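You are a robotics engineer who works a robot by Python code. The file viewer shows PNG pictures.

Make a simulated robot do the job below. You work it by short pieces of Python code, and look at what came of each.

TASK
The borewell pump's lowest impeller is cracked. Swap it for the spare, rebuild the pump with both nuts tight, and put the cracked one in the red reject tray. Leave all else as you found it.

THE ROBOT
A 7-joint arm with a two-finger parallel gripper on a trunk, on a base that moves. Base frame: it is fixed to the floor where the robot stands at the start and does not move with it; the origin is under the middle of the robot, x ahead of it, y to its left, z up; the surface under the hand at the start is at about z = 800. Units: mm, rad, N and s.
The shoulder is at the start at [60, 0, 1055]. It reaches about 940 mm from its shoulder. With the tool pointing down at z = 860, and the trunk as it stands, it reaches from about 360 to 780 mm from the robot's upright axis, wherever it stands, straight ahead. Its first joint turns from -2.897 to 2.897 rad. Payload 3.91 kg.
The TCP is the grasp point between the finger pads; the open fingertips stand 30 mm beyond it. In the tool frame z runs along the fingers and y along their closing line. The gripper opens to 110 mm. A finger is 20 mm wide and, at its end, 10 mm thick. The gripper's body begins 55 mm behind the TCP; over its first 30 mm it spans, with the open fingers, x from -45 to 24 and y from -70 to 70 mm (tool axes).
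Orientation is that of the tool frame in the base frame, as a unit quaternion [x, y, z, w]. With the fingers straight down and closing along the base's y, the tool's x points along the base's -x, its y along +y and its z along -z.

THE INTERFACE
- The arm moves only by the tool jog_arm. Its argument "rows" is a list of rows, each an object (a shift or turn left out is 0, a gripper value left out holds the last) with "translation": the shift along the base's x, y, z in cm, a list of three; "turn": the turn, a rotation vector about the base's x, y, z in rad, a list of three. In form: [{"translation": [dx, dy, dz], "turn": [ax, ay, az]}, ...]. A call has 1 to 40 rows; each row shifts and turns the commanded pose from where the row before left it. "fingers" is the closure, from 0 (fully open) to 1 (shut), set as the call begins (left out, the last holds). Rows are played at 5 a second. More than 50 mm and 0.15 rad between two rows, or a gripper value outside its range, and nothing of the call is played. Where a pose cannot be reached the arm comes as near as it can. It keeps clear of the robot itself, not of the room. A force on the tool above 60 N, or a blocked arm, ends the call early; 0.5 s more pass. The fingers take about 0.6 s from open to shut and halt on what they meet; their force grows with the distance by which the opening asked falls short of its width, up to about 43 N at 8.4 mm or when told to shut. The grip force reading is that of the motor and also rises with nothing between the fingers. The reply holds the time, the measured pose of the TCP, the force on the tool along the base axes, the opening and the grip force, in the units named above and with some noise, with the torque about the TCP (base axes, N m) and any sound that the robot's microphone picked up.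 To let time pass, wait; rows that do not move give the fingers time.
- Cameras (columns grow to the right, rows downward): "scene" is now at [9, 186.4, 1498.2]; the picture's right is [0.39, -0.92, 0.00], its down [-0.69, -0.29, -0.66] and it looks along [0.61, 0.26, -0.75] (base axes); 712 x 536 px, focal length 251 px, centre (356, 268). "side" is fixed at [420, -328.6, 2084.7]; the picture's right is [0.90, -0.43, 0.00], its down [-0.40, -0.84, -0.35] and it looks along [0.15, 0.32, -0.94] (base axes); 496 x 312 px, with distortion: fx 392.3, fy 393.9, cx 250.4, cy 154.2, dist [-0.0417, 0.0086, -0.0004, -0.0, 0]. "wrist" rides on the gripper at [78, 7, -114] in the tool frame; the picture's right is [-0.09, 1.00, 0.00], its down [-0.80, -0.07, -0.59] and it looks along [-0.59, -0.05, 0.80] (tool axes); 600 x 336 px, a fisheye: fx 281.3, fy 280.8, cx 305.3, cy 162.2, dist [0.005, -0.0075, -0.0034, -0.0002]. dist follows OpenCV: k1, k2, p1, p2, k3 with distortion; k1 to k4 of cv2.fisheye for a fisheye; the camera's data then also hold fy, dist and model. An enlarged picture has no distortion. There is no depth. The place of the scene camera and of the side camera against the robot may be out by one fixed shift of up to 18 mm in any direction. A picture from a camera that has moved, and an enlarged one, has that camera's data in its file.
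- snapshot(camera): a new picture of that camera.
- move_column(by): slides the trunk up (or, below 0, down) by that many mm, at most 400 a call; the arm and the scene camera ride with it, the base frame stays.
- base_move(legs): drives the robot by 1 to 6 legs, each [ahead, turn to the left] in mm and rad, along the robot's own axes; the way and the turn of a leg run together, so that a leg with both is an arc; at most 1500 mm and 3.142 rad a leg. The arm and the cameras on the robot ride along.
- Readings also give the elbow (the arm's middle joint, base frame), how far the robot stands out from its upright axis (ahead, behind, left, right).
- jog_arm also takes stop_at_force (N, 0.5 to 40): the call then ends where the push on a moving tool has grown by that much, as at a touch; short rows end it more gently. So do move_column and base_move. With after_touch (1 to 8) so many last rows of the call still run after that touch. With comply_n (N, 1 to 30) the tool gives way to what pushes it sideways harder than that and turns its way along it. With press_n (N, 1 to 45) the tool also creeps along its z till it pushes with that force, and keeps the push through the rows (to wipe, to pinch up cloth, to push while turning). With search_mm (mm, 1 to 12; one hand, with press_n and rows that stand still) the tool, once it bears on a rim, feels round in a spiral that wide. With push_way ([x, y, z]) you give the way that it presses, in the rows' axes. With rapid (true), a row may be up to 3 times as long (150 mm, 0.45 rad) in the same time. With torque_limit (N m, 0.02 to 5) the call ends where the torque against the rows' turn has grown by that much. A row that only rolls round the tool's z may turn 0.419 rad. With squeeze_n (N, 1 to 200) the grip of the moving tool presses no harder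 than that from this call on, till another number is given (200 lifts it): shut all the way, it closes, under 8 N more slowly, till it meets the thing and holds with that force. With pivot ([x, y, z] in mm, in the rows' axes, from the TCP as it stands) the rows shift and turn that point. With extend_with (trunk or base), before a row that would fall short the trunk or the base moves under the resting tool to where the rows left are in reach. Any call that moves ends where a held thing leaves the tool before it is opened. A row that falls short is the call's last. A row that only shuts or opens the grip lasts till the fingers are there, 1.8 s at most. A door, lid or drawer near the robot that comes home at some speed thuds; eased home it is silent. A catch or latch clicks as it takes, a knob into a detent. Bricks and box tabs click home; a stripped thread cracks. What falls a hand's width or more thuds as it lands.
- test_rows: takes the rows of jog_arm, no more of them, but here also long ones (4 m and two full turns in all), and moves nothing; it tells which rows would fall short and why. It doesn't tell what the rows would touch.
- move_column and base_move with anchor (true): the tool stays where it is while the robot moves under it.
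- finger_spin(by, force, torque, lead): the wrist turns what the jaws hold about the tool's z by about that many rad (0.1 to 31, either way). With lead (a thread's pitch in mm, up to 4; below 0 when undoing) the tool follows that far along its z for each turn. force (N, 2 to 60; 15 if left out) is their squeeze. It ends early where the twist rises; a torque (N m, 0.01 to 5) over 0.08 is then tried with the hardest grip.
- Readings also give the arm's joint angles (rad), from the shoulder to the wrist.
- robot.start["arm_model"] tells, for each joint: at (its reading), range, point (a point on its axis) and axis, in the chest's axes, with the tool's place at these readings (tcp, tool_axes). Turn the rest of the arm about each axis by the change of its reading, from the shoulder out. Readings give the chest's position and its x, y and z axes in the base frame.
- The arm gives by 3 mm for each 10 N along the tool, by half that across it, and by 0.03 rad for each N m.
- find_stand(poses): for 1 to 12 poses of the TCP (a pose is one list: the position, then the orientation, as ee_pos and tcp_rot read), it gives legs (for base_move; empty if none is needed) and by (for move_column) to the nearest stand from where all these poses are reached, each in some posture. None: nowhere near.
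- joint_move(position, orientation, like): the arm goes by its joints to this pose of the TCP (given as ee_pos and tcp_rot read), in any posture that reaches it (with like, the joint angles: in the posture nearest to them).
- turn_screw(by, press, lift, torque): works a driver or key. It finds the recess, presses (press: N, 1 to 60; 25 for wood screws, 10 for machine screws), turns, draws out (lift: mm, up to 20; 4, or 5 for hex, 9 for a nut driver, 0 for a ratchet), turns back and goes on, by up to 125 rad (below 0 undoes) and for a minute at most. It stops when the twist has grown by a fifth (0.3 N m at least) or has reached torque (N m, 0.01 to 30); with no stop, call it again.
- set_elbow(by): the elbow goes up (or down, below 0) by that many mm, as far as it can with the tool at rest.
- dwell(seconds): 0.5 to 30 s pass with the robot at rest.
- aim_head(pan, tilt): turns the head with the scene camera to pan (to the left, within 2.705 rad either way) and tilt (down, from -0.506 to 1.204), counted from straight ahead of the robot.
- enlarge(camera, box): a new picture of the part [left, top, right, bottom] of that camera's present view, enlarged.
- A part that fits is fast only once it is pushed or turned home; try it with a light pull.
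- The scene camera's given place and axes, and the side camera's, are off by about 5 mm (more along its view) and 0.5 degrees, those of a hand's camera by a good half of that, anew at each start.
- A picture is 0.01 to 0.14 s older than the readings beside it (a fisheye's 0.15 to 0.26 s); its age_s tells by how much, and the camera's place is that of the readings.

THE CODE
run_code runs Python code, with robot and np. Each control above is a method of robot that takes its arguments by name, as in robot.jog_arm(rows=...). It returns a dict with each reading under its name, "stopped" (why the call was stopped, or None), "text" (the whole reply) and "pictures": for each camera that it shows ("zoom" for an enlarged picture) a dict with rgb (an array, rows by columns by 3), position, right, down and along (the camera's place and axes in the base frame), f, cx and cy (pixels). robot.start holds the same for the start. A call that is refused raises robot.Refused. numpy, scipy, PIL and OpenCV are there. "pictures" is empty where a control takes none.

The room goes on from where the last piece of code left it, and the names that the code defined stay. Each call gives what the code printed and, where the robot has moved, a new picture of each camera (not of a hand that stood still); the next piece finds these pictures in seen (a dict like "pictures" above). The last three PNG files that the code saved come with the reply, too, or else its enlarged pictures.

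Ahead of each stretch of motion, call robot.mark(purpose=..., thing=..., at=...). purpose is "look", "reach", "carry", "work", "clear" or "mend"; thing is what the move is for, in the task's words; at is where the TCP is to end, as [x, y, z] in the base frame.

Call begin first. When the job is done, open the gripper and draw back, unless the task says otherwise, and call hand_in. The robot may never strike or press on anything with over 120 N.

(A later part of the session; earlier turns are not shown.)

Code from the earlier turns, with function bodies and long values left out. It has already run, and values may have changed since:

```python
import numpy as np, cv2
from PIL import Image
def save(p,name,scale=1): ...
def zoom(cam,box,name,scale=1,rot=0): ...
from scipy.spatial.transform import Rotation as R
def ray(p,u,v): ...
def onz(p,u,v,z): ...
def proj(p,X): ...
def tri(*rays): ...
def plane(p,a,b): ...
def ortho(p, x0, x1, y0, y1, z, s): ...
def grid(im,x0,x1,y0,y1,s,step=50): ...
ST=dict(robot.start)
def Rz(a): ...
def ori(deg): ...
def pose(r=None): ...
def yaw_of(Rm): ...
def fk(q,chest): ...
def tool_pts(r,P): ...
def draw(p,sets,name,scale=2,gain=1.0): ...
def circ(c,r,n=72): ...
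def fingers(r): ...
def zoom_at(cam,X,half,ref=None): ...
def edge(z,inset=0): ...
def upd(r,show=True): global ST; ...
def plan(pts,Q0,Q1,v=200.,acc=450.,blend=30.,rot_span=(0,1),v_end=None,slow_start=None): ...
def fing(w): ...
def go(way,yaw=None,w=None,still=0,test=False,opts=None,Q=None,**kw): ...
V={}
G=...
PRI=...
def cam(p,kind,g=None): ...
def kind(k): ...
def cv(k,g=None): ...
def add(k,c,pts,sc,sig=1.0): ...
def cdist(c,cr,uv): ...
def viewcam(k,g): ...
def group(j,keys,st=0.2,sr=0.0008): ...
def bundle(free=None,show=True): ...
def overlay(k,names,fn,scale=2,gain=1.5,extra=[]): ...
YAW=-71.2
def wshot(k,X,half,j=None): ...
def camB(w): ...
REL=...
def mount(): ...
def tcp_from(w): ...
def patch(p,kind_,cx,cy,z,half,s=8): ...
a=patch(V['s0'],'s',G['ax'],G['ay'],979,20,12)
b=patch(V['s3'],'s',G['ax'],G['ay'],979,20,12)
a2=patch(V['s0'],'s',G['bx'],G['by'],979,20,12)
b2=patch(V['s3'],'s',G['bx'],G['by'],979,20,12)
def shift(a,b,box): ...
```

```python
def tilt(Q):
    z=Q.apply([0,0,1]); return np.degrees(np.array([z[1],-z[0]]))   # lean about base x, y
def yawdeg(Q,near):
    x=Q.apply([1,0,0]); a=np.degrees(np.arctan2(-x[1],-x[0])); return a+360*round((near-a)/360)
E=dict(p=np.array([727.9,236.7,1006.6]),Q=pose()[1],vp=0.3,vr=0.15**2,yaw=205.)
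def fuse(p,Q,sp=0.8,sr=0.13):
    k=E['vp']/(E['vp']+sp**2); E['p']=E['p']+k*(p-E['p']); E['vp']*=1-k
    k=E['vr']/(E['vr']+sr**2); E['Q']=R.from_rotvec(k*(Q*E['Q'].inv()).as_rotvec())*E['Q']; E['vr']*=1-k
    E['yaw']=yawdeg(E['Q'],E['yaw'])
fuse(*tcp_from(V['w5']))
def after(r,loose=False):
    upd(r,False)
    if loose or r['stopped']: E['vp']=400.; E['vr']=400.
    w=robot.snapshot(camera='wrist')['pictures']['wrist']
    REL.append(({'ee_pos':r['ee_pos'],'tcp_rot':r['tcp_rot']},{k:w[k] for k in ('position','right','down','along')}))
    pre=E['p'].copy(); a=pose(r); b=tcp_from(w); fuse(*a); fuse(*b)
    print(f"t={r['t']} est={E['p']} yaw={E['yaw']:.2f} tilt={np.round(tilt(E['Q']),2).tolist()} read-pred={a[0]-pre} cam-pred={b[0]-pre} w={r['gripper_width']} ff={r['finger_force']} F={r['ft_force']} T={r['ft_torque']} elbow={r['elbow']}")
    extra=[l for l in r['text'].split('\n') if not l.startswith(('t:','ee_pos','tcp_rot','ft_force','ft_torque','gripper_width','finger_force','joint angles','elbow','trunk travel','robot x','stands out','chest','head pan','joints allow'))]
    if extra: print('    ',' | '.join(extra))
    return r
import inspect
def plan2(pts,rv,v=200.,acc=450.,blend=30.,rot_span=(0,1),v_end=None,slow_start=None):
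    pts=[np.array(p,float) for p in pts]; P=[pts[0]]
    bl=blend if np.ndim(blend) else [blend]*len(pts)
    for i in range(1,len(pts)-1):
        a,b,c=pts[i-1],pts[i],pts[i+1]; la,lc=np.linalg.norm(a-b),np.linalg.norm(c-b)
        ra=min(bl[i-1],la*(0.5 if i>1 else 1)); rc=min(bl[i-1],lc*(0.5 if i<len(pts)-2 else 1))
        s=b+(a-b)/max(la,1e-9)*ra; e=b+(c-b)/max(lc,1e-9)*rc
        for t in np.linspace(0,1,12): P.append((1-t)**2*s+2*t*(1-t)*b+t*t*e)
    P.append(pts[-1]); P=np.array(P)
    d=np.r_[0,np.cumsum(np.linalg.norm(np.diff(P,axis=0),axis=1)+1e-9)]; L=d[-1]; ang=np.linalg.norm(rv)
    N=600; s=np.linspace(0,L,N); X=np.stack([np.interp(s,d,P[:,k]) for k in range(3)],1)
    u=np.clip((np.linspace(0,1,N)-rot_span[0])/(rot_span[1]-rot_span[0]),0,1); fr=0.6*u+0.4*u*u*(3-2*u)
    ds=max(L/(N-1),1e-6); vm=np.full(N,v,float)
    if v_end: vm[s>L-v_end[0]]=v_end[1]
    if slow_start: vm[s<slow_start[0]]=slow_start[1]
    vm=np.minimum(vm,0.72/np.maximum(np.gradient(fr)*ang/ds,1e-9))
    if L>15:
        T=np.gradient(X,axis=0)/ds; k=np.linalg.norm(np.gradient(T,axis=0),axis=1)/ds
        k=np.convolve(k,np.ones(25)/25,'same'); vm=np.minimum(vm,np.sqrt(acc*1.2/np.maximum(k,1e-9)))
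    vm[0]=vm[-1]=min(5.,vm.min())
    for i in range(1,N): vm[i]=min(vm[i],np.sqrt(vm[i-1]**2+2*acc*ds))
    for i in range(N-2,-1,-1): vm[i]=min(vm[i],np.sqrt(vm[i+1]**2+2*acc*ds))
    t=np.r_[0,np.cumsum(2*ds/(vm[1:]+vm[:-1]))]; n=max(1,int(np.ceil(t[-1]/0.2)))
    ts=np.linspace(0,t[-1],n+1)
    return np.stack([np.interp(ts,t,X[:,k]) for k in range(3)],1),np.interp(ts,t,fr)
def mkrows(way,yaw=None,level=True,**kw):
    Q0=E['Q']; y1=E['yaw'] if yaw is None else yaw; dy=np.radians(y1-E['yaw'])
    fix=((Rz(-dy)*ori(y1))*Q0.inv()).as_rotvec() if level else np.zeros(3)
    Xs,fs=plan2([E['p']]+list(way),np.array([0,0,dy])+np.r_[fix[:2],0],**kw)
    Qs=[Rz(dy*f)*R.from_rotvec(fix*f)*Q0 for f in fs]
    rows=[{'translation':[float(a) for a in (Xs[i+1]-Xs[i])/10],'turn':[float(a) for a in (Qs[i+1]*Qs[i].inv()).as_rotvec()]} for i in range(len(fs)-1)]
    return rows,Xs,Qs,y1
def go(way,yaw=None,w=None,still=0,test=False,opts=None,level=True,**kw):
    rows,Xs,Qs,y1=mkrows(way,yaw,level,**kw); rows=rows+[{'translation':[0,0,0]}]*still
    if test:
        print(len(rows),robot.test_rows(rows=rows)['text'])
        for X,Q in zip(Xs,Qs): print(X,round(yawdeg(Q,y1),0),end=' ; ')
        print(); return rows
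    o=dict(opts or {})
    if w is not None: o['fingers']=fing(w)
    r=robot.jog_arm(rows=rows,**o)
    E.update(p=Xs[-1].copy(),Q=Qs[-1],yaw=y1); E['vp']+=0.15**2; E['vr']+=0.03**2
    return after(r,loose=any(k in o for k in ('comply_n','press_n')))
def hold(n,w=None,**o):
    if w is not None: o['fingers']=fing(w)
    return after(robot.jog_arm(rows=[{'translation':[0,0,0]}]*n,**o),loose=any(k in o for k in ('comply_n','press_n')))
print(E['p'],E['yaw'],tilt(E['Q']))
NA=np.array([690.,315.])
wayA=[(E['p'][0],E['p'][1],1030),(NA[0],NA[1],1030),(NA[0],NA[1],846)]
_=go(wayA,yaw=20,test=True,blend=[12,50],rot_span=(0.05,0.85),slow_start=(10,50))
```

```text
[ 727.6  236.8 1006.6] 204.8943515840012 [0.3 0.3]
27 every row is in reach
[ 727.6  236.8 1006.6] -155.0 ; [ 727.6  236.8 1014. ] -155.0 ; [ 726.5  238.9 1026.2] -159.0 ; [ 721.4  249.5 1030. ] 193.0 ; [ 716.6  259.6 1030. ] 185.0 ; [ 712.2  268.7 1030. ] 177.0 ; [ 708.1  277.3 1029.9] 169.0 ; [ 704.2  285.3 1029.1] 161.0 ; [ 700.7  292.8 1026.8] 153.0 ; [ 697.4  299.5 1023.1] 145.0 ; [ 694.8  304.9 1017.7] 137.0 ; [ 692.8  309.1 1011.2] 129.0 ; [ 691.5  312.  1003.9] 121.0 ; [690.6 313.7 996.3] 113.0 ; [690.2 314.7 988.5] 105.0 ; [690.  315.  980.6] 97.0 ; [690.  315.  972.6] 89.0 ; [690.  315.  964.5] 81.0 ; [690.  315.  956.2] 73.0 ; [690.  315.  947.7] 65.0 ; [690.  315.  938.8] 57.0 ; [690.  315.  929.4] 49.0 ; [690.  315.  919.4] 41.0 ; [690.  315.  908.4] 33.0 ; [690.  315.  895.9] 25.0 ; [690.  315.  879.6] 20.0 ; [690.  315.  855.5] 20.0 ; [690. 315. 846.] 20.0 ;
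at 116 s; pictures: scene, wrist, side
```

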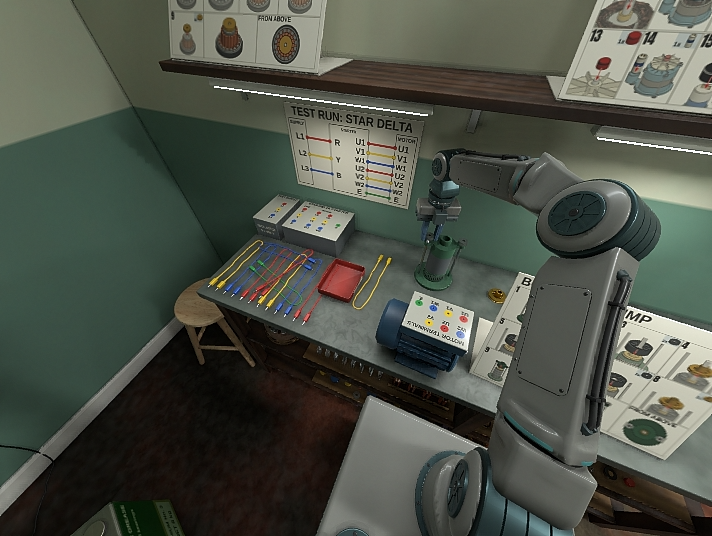

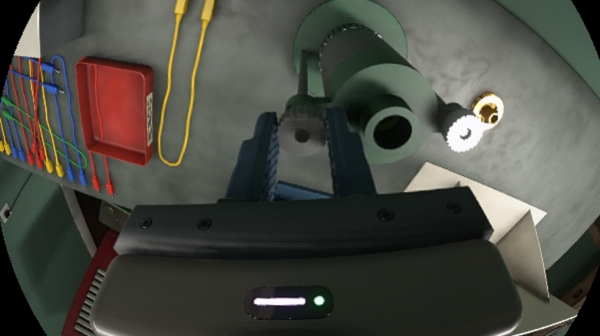

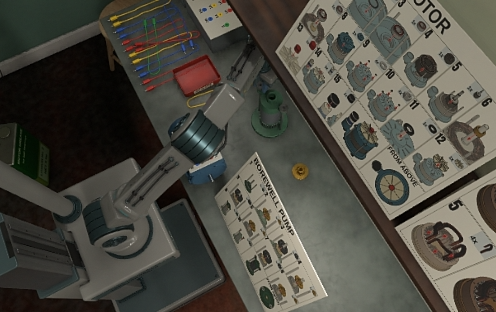

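```python
def boxpts(x0,x1,y0,y1,z0,z1,st=6):
    g=[np.linspace(a,b,max(2,int(abs(b-a)/st)+1)) for a,b in ((x0,x1),(y0,y1),(z0,z1))]
    return np.stack(np.meshgrid(*g,indexing='ij'),-1).reshape(-1,3)
def cylpts(r,z0,z1):
    return np.vstack([circ((0,0,z),r,24) for z in np.linspace(z0,z1,8)])
def handpts(w):
    h=w/2
    f=np.vstack([boxpts(-10,10,s*h,s*(h+10),8,30,5) for s in (1,-1)]+[boxpts(-10,10,s*h,s*(h+15),-60,8,5) for s in (1,-1)])
    b=np.vstack([boxpts(-24,24,-58,58,-100,-55),boxpts(-45,-24,-22,22,-100,-58),cylpts(36,-160,-100),cylpts(48,-245,-150)])
    c=np.vstack([boxpts(68,104,-10,24,-140,-104),boxpts(30,75,-8,14,-130,-108)])
    return {'finger':f,'body':b,'cam':c}
def sd_cyl(P,c,r,z0,z1):
    a=np.hypot(P[:,0]-c[0],P[:,1]-c[1])-r; b=np.maximum(z0-P[:,2],P[:,2]-z1)
    return np.hypot(np.maximum(a,0),np.maximum(b,0))+np.minimum(np.maximum(a,b),0)
def sd_box(P,lo,hi):
    q=np.maximum(np.array(lo)-P,P-np.array(hi)); return np.linalg.norm(np.maximum(q,0),axis=1)+np.minimum(q.max(1),0)
def sd_card(P):
    a=np.array([451,0,802.]); u=np.array([152,0,260.]); L=np.linalg.norm(u); u/=L; n=np.array([u[2],0,-u[0]])
    Qp=np.stack([(P-a)@u,P[:,1],(P-a)@n],1); return sd_box(Qp,(0,-400,-1),(L,18,5))
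PARK={}
PUMP=dict(top=983,r=36,ear=14)
def obstacles():
    o={'motor':lambda P:sd_box(P,(400,50,800),(537,290,976)),'card':sd_card,'foot':lambda P:sd_box(P,(450,-400,800),(642,18,805)),
       'shelf':lambda P:sd_box(P,(660,-900,1348),(950,1000,1380)),'lampR':lambda P:sd_box(P,(680,-600,1305),(770,15,1350)),'lampL':lambda P:sd_box(P,(680,300,1305),(770,900,1350)),
       'rodA':lambda P:sd_cyl(P,(G['ax'],G['ay']),PUMP['ear'],800,980),'rodB':lambda P:sd_cyl(P,(G['bx'],G['by']),PUMP['ear'],800,980),
       'stack':lambda P:sd_cyl(P,(G['px'],G['py']),PUMP['r'],800,PUMP['top']),'plate':lambda P:sd_cyl(P,(G['px'],G['py']),66,800,813),
       'cable':lambda P:sd_box(P,(500,352,800),(770,402,812)),'starter':lambda P:sd_box(P,(670,545,800),(850,800,905))}
    for k,(c,r,h) in PARK.items(): o[k]=lambda P,c=c,r=r,h=h:sd_cyl(P,c,r,800,802+h)
    return o
PARK['spare']=((756,-29),28,26)
def armpts(wr,swiv):
    sh=np.array(ST['chest position'])+np.array(ST['chest axes'][0])*60
    d=wr-sh; D=np.linalg.norm(d); u=d/D; a=(D*D+382**2-352**2)/(2*D); h=np.sqrt(max(382**2-a*a,0))
    up=np.array([0,0,1.])-u*u[2]; up/=np.linalg.norm(up); sd=np.cross(up,u)
    n=np.cos(swiv)*up+np.sin(swiv)*sd; el=sh+u*a+n*h
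    f=(el-wr)/352; o=n-f*(n@f); o/=np.linalg.norm(o); top=el+o*36
    t=np.linspace(0,1,20)[:,None]; return wr+(top-wr)*t, 42+25*t[:,0], el
def swivel_now():
    sh=np.array(ST['chest position'])+np.array(ST['chest axes'][0])*60; wr=E['p']+[0,0,205]; u=(wr-sh)/np.linalg.norm(wr-sh)
    up=np.array([0,0,1.])-u*u[2]; up/=np.linalg.norm(up); e=np.array(ST['elbow'])-sh; return np.arctan2(e@np.cross(up,u),e@up)
def clear(Xs,Qs,w,skip=(),lim=25,swiv=None,held=None):
    H=handpts(w); O=obstacles(); best={}; sw=swivel_now() if swiv is None else swiv
    if held: H['held']=np.vstack([cylpts(held[0],30+held[1],30+held[1]-held[2])])
    for X,Q in zip(Xs,Qs):
        for hn,hp in H.items():
            P=X+Q.apply(hp)
            for on,f in O.items():
                if on in skip or (hn,on) in skip: continue
                d=f(P).min()
                if d<best.get((hn,on),(1e9,))[0]: best[(hn,on)]=(d,X)
        A,rad,_=armpts(X+[0,0,205],sw)
        for on,f in O.items():
            d=(f(A)-rad).min()
            if d<best.get(('arm',on),(1e9,))[0]: best[('arm',on)]=(d,X)
    print('swivel',round(np.degrees(sw)),'; '.join(f"{a}-{b} {d:.0f} at {np.round(X).astype(int).tolist()}" for (a,b),(d,X) in sorted(best.items(),key=lambda t:t[1][0]) if d<lim))
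def check(way,yaw=None,w=40,skip=(),lim=25,swiv=None,held=None,**kw):
    rows,Xs,Qs,_=mkrows(way,yaw,**kw); clear(Xs,Qs,w,skip,lim,swiv,held)
NA=np.array([676.,310.])
wayA=[(E['p'][0],E['p'][1],1030),(NA[0],NA[1],1030),(NA[0],NA[1],846)]
kw=dict(blend=[12,50],rot_span=(0.05,0.85),slow_start=(10,50))
check(wayA,20,28,lim=40,**kw)
for X in [(756,-29,842),(775,-135,835),(830,10,835),(700,70,835),(770,55,835),(612,135,835),(612,290,835)]:
    for sw in (0,-0.5): print(X,end=' '); clear([np.array(X,float)],[ori(-71)],40,skip=('spare',),lim=40,swiv=sw)
```

```text
swivel -31 finger-stack -7 at [728, 237, 1007]; finger-rodA -0 at [728, 237, 1007]; body-rodA 15 at [676, 310, 880]; finger-cable 17 at [676, 310, 846]; arm-lampL 28 at [691, 288, 1027]; body-lampL 30 at [713, 258, 1030]; arm-shelf 33 at [719, 249, 1030]; cam-motor 34 at [676, 310, 855]
(756, -29, 842) swivel 0 
(756, -29, 842) swivel -29 arm-card 34 at [756, -29, 842]
(775, -135, 835) swivel 0 
(775, -135, 835) swivel -29 arm-card 26 at [775, -135, 835]
(830, 10, 835) swivel 0 cam-rodB 27 at [830, 10, 835]
(830, 10, 835) swivel -29 cam-rodB 27 at [830, 10, 835]; arm-card 35 at [830, 10, 835]
(700, 70, 835) swivel 0 body-rodB 17 at [700, 70, 835]; cam-stack 21 at [700, 70, 835]; arm-card 30 at [700, 70, 835]; finger-plate 34 at [700, 70, 835]; body-stack 40 at [700, 70, 835]
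(700, 70, 835) swivel -29 arm-card 12 at [700, 70, 835]; body-rodB 17 at [700, 70, 835]; cam-stack 21 at [700, 70, 835]; finger-plate 34 at [700, 70, 835]; body-stack 40 at [700, 70, 835]
(770, 55, 835) swivel 0 cam-rodB -11 at [770, 55, 835]; cam-stack -7 at [770, 55, 835]; body-rodB 22 at [770, 55, 835]
(770, 55, 835) swivel -29 cam-rodB -11 at [770, 55, 835]; cam-stack -7 at [770, 55, 835]; body-rodB 22 at [770, 55, 835]; arm-card 37 at [770, 55, 835]
(612, 135, 835) swivel 0 body-motor 12 at [612, 135, 835]; cam-motor 32 at [612, 135, 835]; finger-motor 39 at [612, 135, 835]
(612, 135, 835) swivel -29 body-motor 12 at [612, 135, 835]; cam-motor 32 at [612, 135, 835]; arm-card 38 at [612, 135, 835]; finger-motor 39 at [612, 135, 835]
(612, 290, 835) swivel 0 body-motor 13 at [612, 290, 835]; finger-motor 39 at [612, 290, 835]
(612, 290, 835) swivel -29 body-motor 13 at [612, 290, 835]; finger-motor 39 at [612, 290, 835]
at 116 s; pictures: none, as the robot has not moved
```

```python
robot.mark(purpose='carry',thing='left pump nut',at=[NA[0],NA[1],833])
wayA[-1]=(NA[0],NA[1],842)
go(wayA,yaw=20,**kw)
def touch(dz,f=3,step=2.5,**o):
    n=int(np.ceil(abs(dz)/step)); rows=[{'translation':[0,0,-dz/n/10]}]*n
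    r=robot.jog_arm(rows=rows,stop_at_force=f,**o)
    vxy=E['p'][:2].copy(); vp=E['vp']; Qk=E['Q']; vr=E['vr']
    E['p']=E['p']-[0,0,dz]; after(r)
    if r['stopped']:
        k=vp/(vp+0.32); E['p'][:2]=vxy+k*(E['p'][:2]-vxy); E['Q']=Qk; E['vr']=vr+0.03**2; E['yaw']=yawdeg(Qk,E['yaw']); E['vp']=0.25
    return r
r=touch(14,3)
wshot('w6',[NA[0],NA[1],812],55); overlay('w6',[],'a.png',1.6,1.5)
V['c6']=zoom_at('scene',[NA[0],NA[1],830],59); overlay('c6',[],'b.png',1.6,1.6)
```

```text
t=121.8 est=[675.2 309.  841.9] yaw=19.93 tilt=[-0.04, 0.17] read-pred=[-0.6 -2.5  0.7] cam-pred=[-3.3 -2.5 -1.4] w=26.2 ff=41.6 F=[0.1, 0.2, -0.3] T=[0.01, 0.02, 0.02] elbow=[439.3, 163.4, 1266.1]
t=123.7 est=[674.9 308.8 830.8] yaw=20.01 tilt=[-0.0, 0.18] read-pred=[-0.4 -0.9  2.9] cam-pred=[-0.2  0.5  3. ] w=26.2 ff=41.5 F=[0.0, -0.2, 1.0] T=[0.01, -0.05, 0.01] elbow=[443.1, 166.5, 1258.2]
     stopped in row 6: the force on the tool changed by as much as was asked; the commanded pose now lies on the row's line, as far along as the tool got
at 124 s; pictures: scene, wrist, side, a.png, b.png
```

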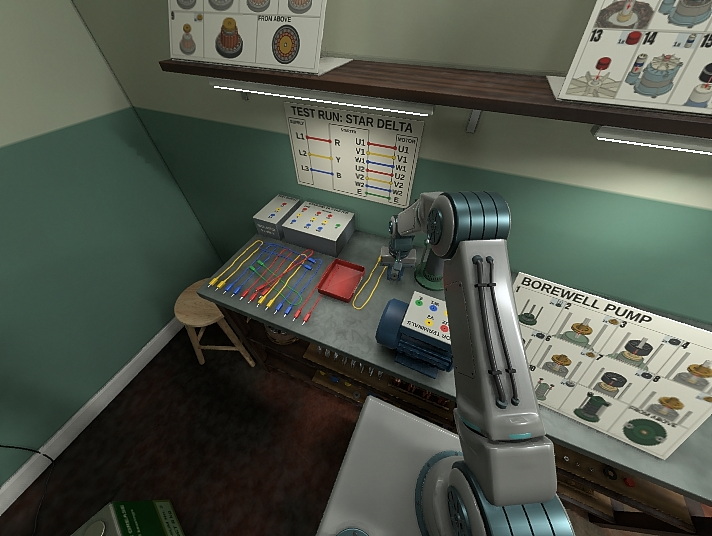

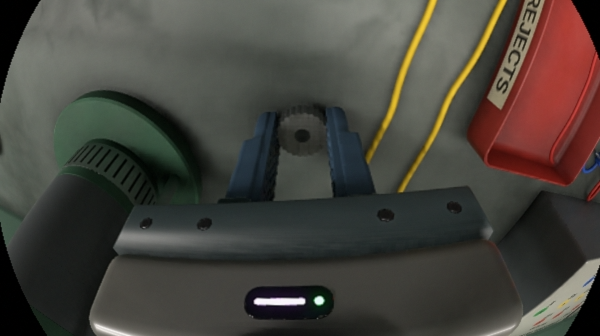

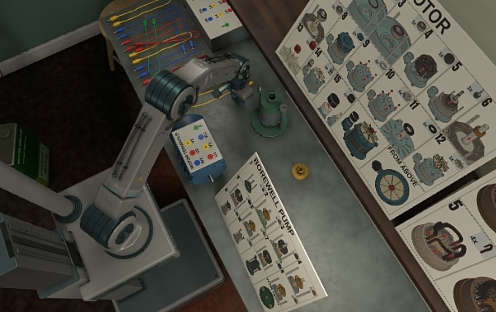

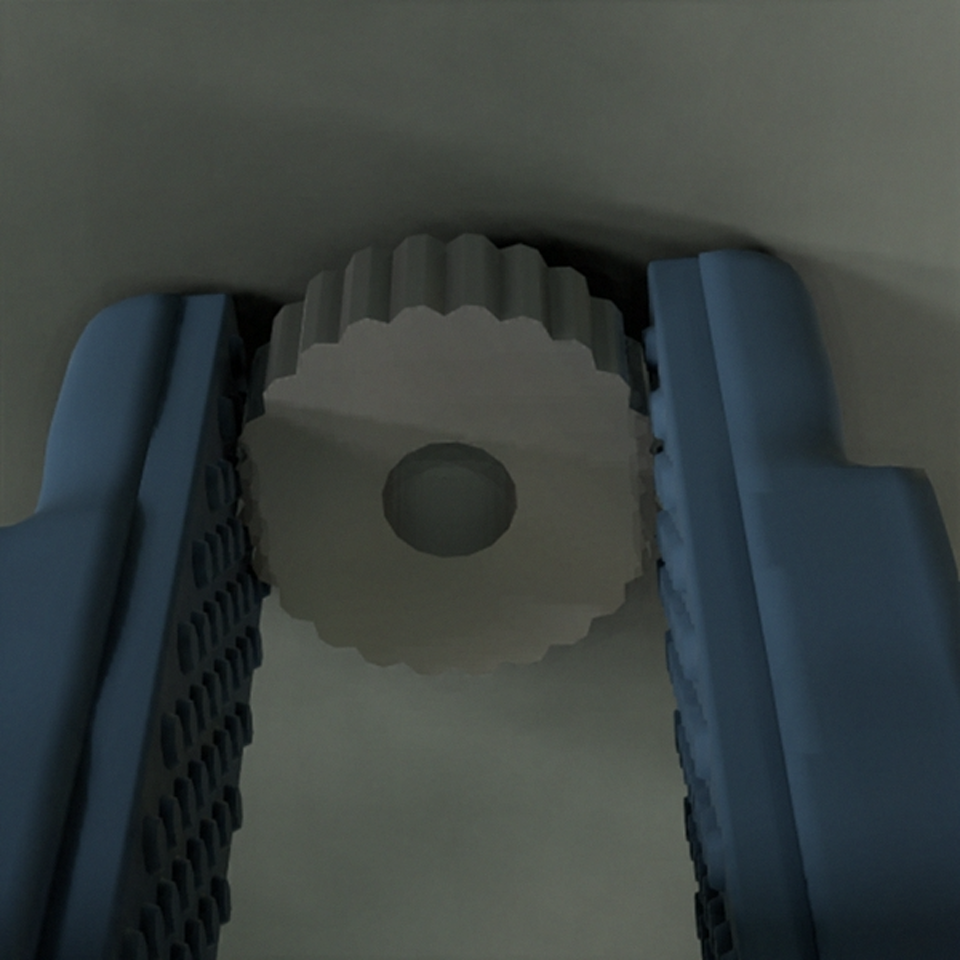

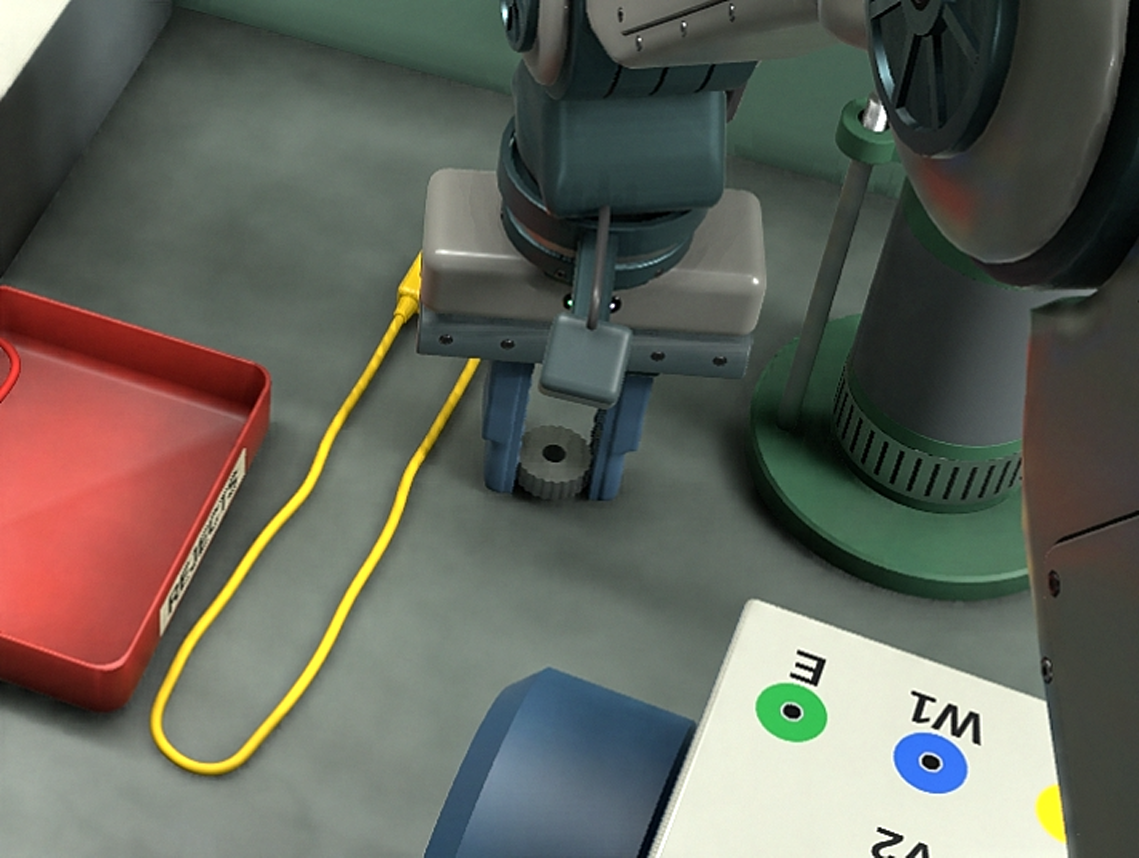

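```python
for j in range(4): group(j,[],0.8,0.0015)
PRI['zt']=(800.5,0.8)
s=bundle()
POSE={'nutA':(E['p'].copy(),E['yaw'])}
PARK['nutA']=((E['p'][0],E['p'][1]),14,15)
_go=go
def go(way,yaw=None,w=None,still=0,wait=0,test=False,opts=None,level=True,**kw):
    rows,Xs,Qs,y1=mkrows(way,yaw,level,**kw); Z=[{'translation':[0,0,0]}]; rows=Z*wait+rows+Z*still
    if test: print(len(rows),robot.test_rows(rows=rows)['text']); return rows
    o=dict(opts or {})
    if w is not None: o['fingers']=fing(w)
    r=robot.jog_arm(rows=rows,**o)
    E.update(p=Xs[-1].copy(),Q=Qs[-1],yaw=y1); E['vp']+=0.2**2; E['vr']+=0.03**2
    return after(r,loose=any(k in o for k in ('comply_n','press_n')))
p=E['p']; B=np.array([G['bx'],G['by']])
way=[(p[0],p[1],1034),(B[0],B[1],1034),(B[0],B[1],998)]
kw=dict(blend=[45,18],rot_span=(0.1,0.88),slow_start=(15,70),v_end=(20,60))
check(way,YAW,38,skip=('nutA',),**kw)
```

```text
rms 0.91 px=744.7±0.6 py=185.8±0.8 ax=727.7±0.6 ay=235.5±0.7 bx=761.5±0.7 by=136.1±0.8 zn=979.0±0.8 rh=4.2±0.1 zsp=981.8±0.7 rsi=11.8±0.1 rso=16.8±0.1 zht=964.1±0.8 rb=36.1±0.2 zhb=928.2±0.8 zsb=850.4±1.0 zpl=811.0±1.2 rpl=65.3±0.3 zt=800.6±0.8 sx=754.3±1.0 sy=-30.1±1.2 zsd=808.0±1.3 rsd=27.8±0.1 rse=16.9±0.1 padw=9.6±0.1 padz=30.0±0.5 w0=1.4±0.4 w1=-0.9±0.5 w2=1.2±0.5 w3=-1.3±2.5 w4=1.1±2.3 w5=-4.9±2.0 c0=4.3±4.3 c1=1.0±4.2 c2=5.6±3.4 c3=-1.3±4.9 c4=2.8±5.1 c5=-2.1±4.4 s0=2.3±4.0 s1=2.7±4.8 s2=0.7±4.7 s3=-0.6±3.5 s4=0.2±2.9 s5=0.8±3.0 rn=13.9±0.1 zk=969.3±0.9 znA=979.9±0.8
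swivel -1 finger-rodB 5 at [762, 136, 1006]; finger-stack 11 at [762, 136, 1006]; finger-cable 12 at [675, 309, 831]; body-rodA 14 at [675, 309, 920]; arm-shelf 18 at [758, 142, 1031]; arm-lampL 22 at [687, 285, 1032]; finger-rodA 24 at [708, 243, 1034]
at 124 s; pictures: none, as the robot has not moved
```

```python
way=[(p[0],p[1],1029),(B[0],B[1],1029),(B[0],B[1],997.5)]
robot.mark(purpose='reach',thing='right pump nut',at=[B[0],B[1],997.5])
go(way,yaw=YAW,w=38,wait=3,**kw)
wshot('w7',[B[0]-6,B[1]+20,975],80,7); overlay('w7',['nB','spo','spi','ht'],'a.png',2,1.5,fingers(ST))
V['c7']=zoom_at('scene',[720,230,890],80); overlay('c7',['nB'],'b.png',1.6,1.6)
print(ST['joint angles'])
```

```text
t=128.4 est=[761.8 136.3 997.7] yaw=-71.15 tilt=[0.02, -0.02] read-pred=[1.  0.7 0.8] cam-pred=[ 0.2 -0.1  0. ] w=38.5 ff=0.1 F=[-0.4, -0.7, -0.6] T=[0.02, 0.0, 0.03] elbow=[427.0, 109.6, 1310.0]
[-0.365, 0.747, -0.342, 1.278, 0.253, 1.157, 1.293]
at 128 s; pictures: scene, wrist, side, a.png, b.png
```

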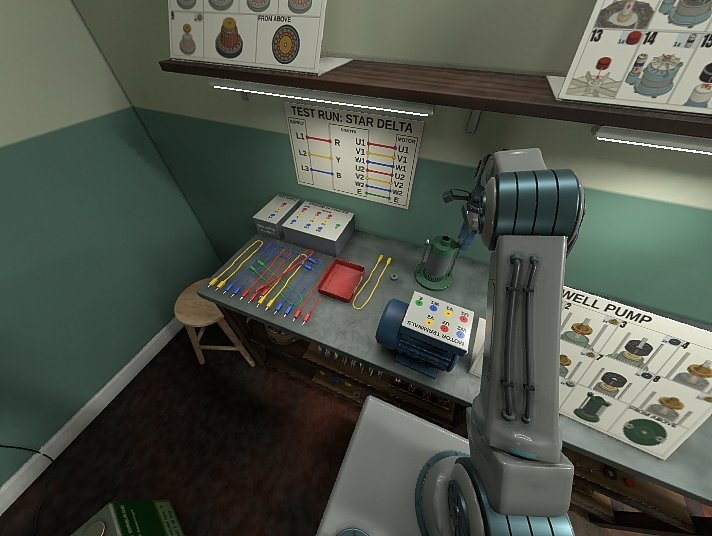

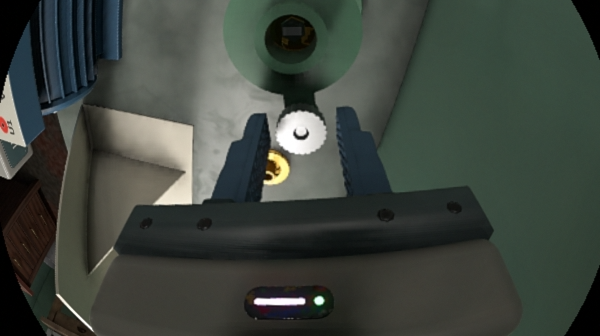

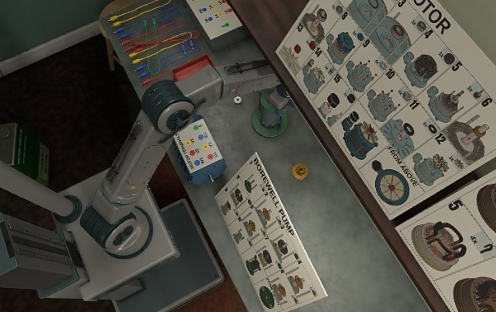

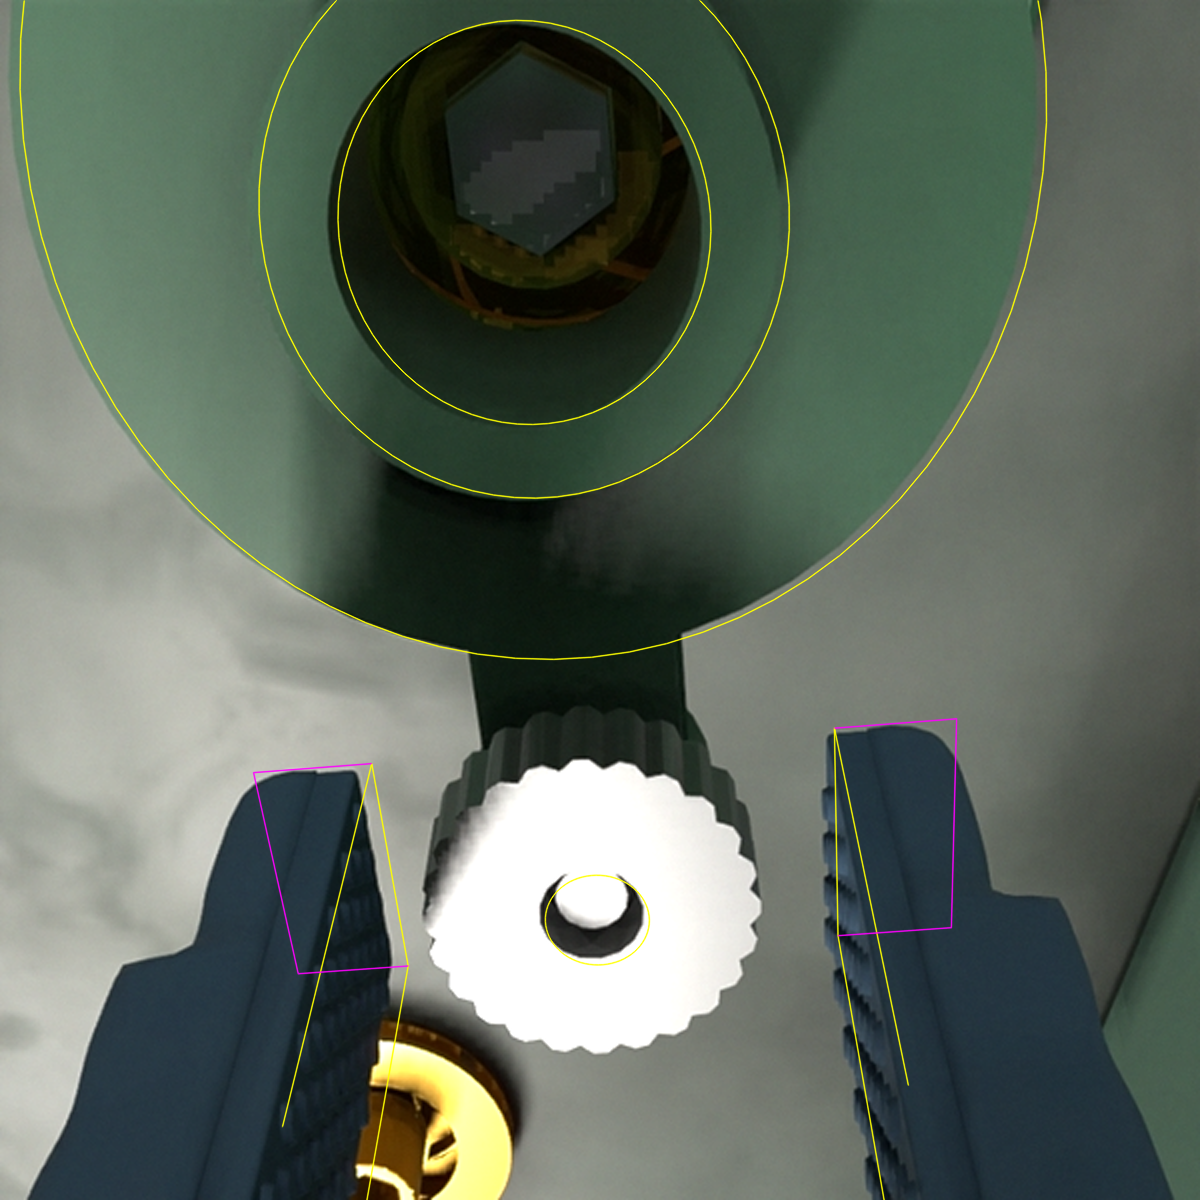

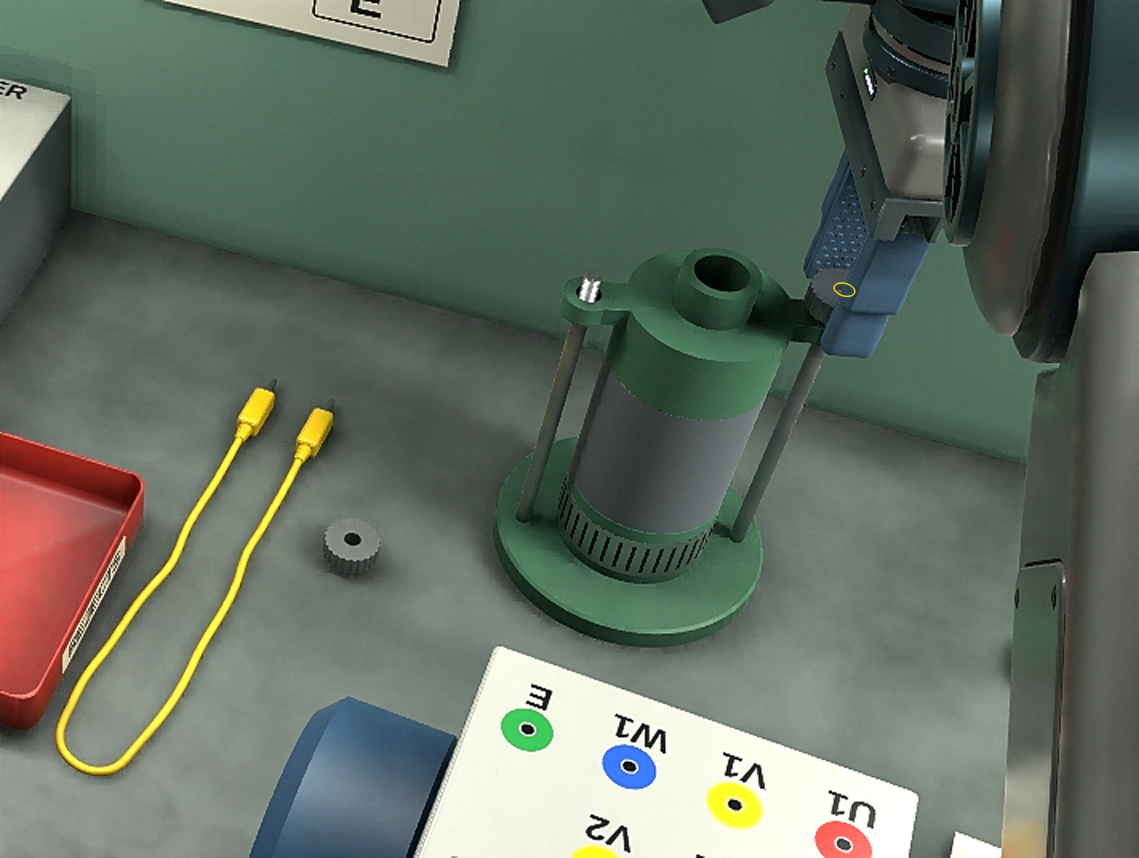

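```python
V['s7']=zoom_at('side',[675,309,810],42)
robot.mark(purpose='work',thing='right pump nut',at=[B[0],B[1],1007])
def spin(**k):
    r=robot.finger_spin(**k); q7=r['joint angles'][6]
    E['yaw']=-71+np.degrees(1.4-q7)
    return after(r,loose=True)
r=spin(by=-31,force=25,torque=1.5,lead=-1.25)
if not r['stopped']:
    r=spin(by=-15,force=15,lead=-1.25)
print(ST['joint angles'])
wshot('w8',[B[0],B[1],985],55); overlay('w8',['nB'],'a.png',1.6,1.5)
V['c8']=zoom_at('scene',[745,171,960],59); overlay('c8',['nB','ht'],'b.png',1.6,1.6)
```

```text
t=189.6 est=[ 761.8  135.8 1000.6] yaw=188.75 tilt=[0.35, -0.31] read-pred=[ 0.5 -0.3  3.6] cam-pred=[-0.4 -0.7  2.3] w=41.6 ff=0.0 F=[-1.1, 0.1, 0.0] T=[-0.01, 0.01, 0.01] elbow=[456.4, -18.9, 1297.1]
     mean force: [0.08, -0.04, 0.04] | fingers rolled: -17.104 | strokes: 6
t=250.8 est=[ 761.4  136.8 1008.1] yaw=31.35 tilt=[0.3, -0.91] read-pred=[0.5 0.3 8.1] cam-pred=[-1.4  1.6  7. ] w=26.9 ff=12.8 F=[0.0, 0.3, -0.1] T=[0.01, -0.02, 0.03] elbow=[431.6, 53.6, 1319.8]
     fingers rolled: -10.873 | strokes: 6 | stopped: it has come off its thread and is still held
[-0.115, 0.703, 0.084, 1.286, -0.058, 1.14, -0.295]
at 251 s; pictures: scene, wrist, side, a.png, b.png
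```

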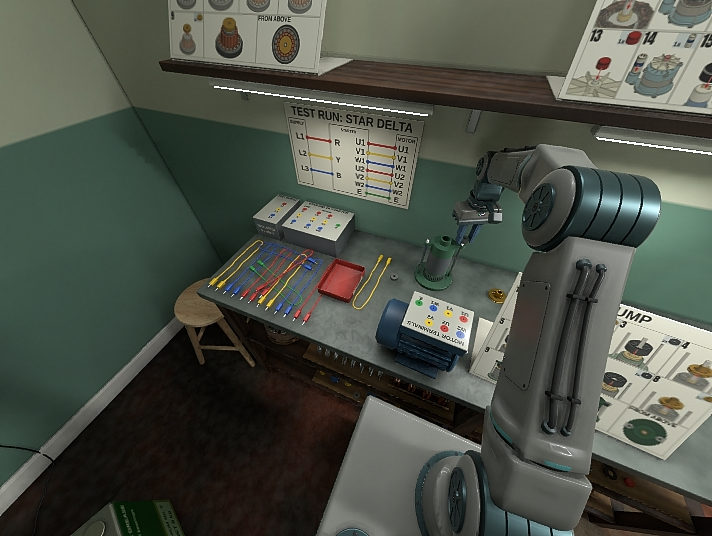

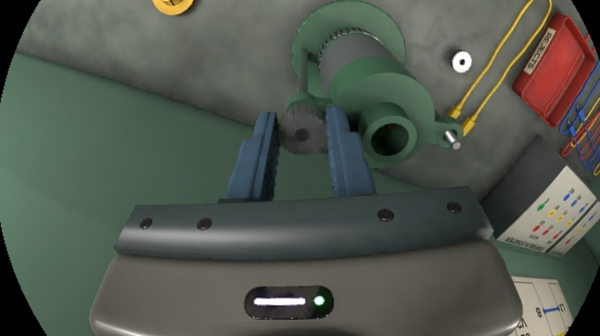

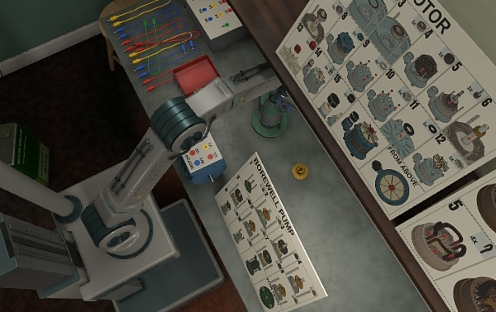

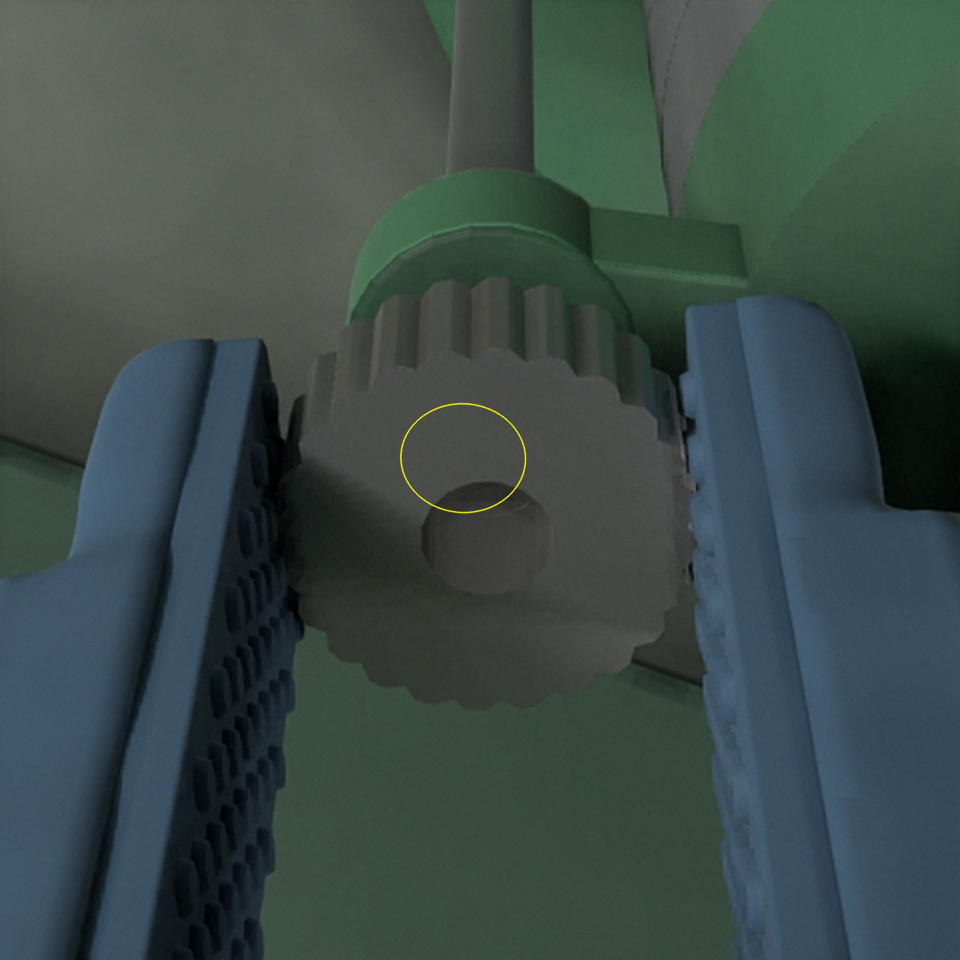

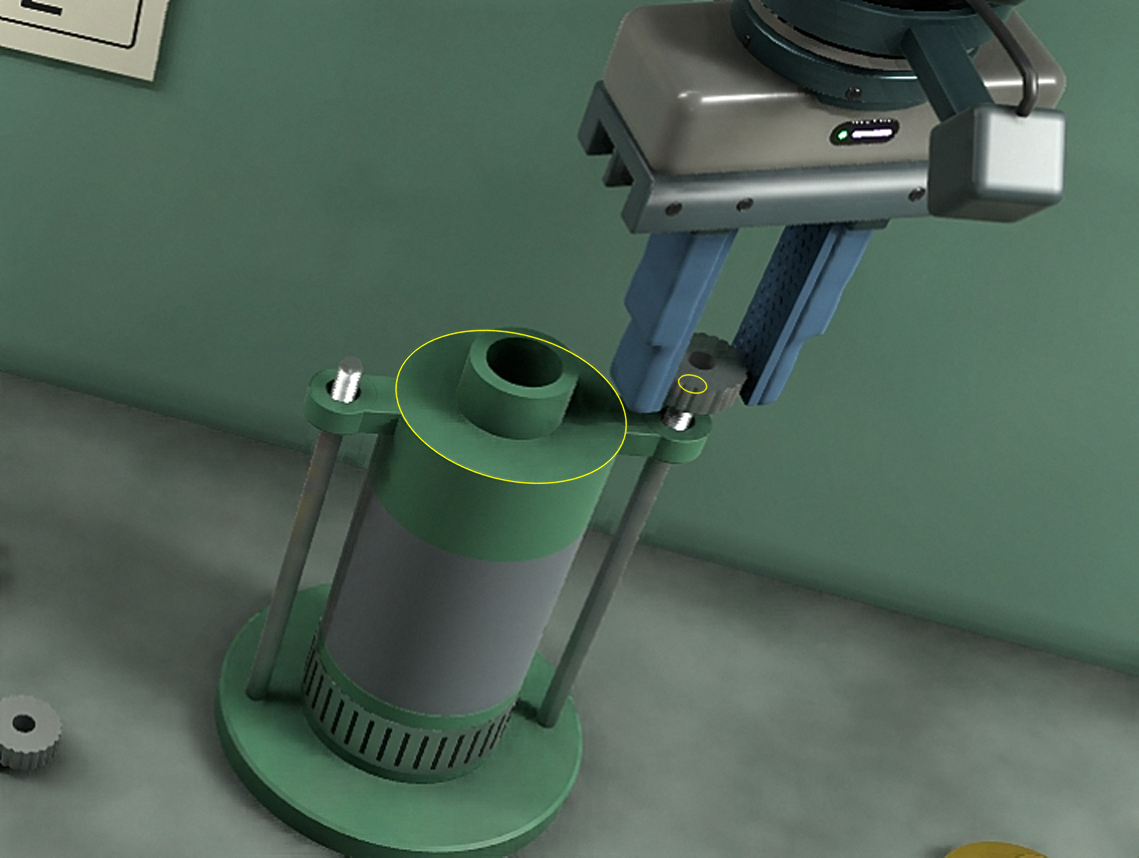

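```python
print('wall foot',onz(viewcam('w1',G),810/2,862/2,800.6),onz(viewcam('w1',G),1199/2,836/2,800.6))
c=cam(V['c7'],'c'); sN=cam(V['s7'],'s')
im=np.asarray(V['s7']['rgb']); draw(sN,[(circ((POSE['nutA'][0][0],POSE['nutA'][0][1],z),14),(255,255,0)) for z in (815,)],'a.png',2.4,1.5)
draw(c,[(circ((POSE['nutA'][0][0],POSE['nutA'][0][1],z),14),(255,255,0)) for z in (815,)],'b.png',1.6,1.5)
p=E['p']; NB=np.array([815.,50.])
way=[(p[0],p[1],1028),(NB[0],NB[1],1028),(NB[0],NB[1],840)]
kw=dict(blend=[10,50],rot_span=(0.1,0.7),slow_start=(10,50))
check(way,10,28,lim=45,**kw); go(way,10,test=True,**kw);
```

```text
wall foot [877.6 234.7 800.6] [873.8 314.6 800.6]
swivel -3 finger-stack -5 at [761, 137, 1008]; finger-rodB -1 at [761, 137, 1008]; arm-lampR -0 at [808, 62, 1016]; arm-shelf 17 at [794, 84, 1027]; body-rodB 25 at [815, 50, 915]; body-lampR 41 at [794, 84, 1027]
11 every row is in reach
at 251 s; pictures: scene, wrist, side, a.png, b.png
```

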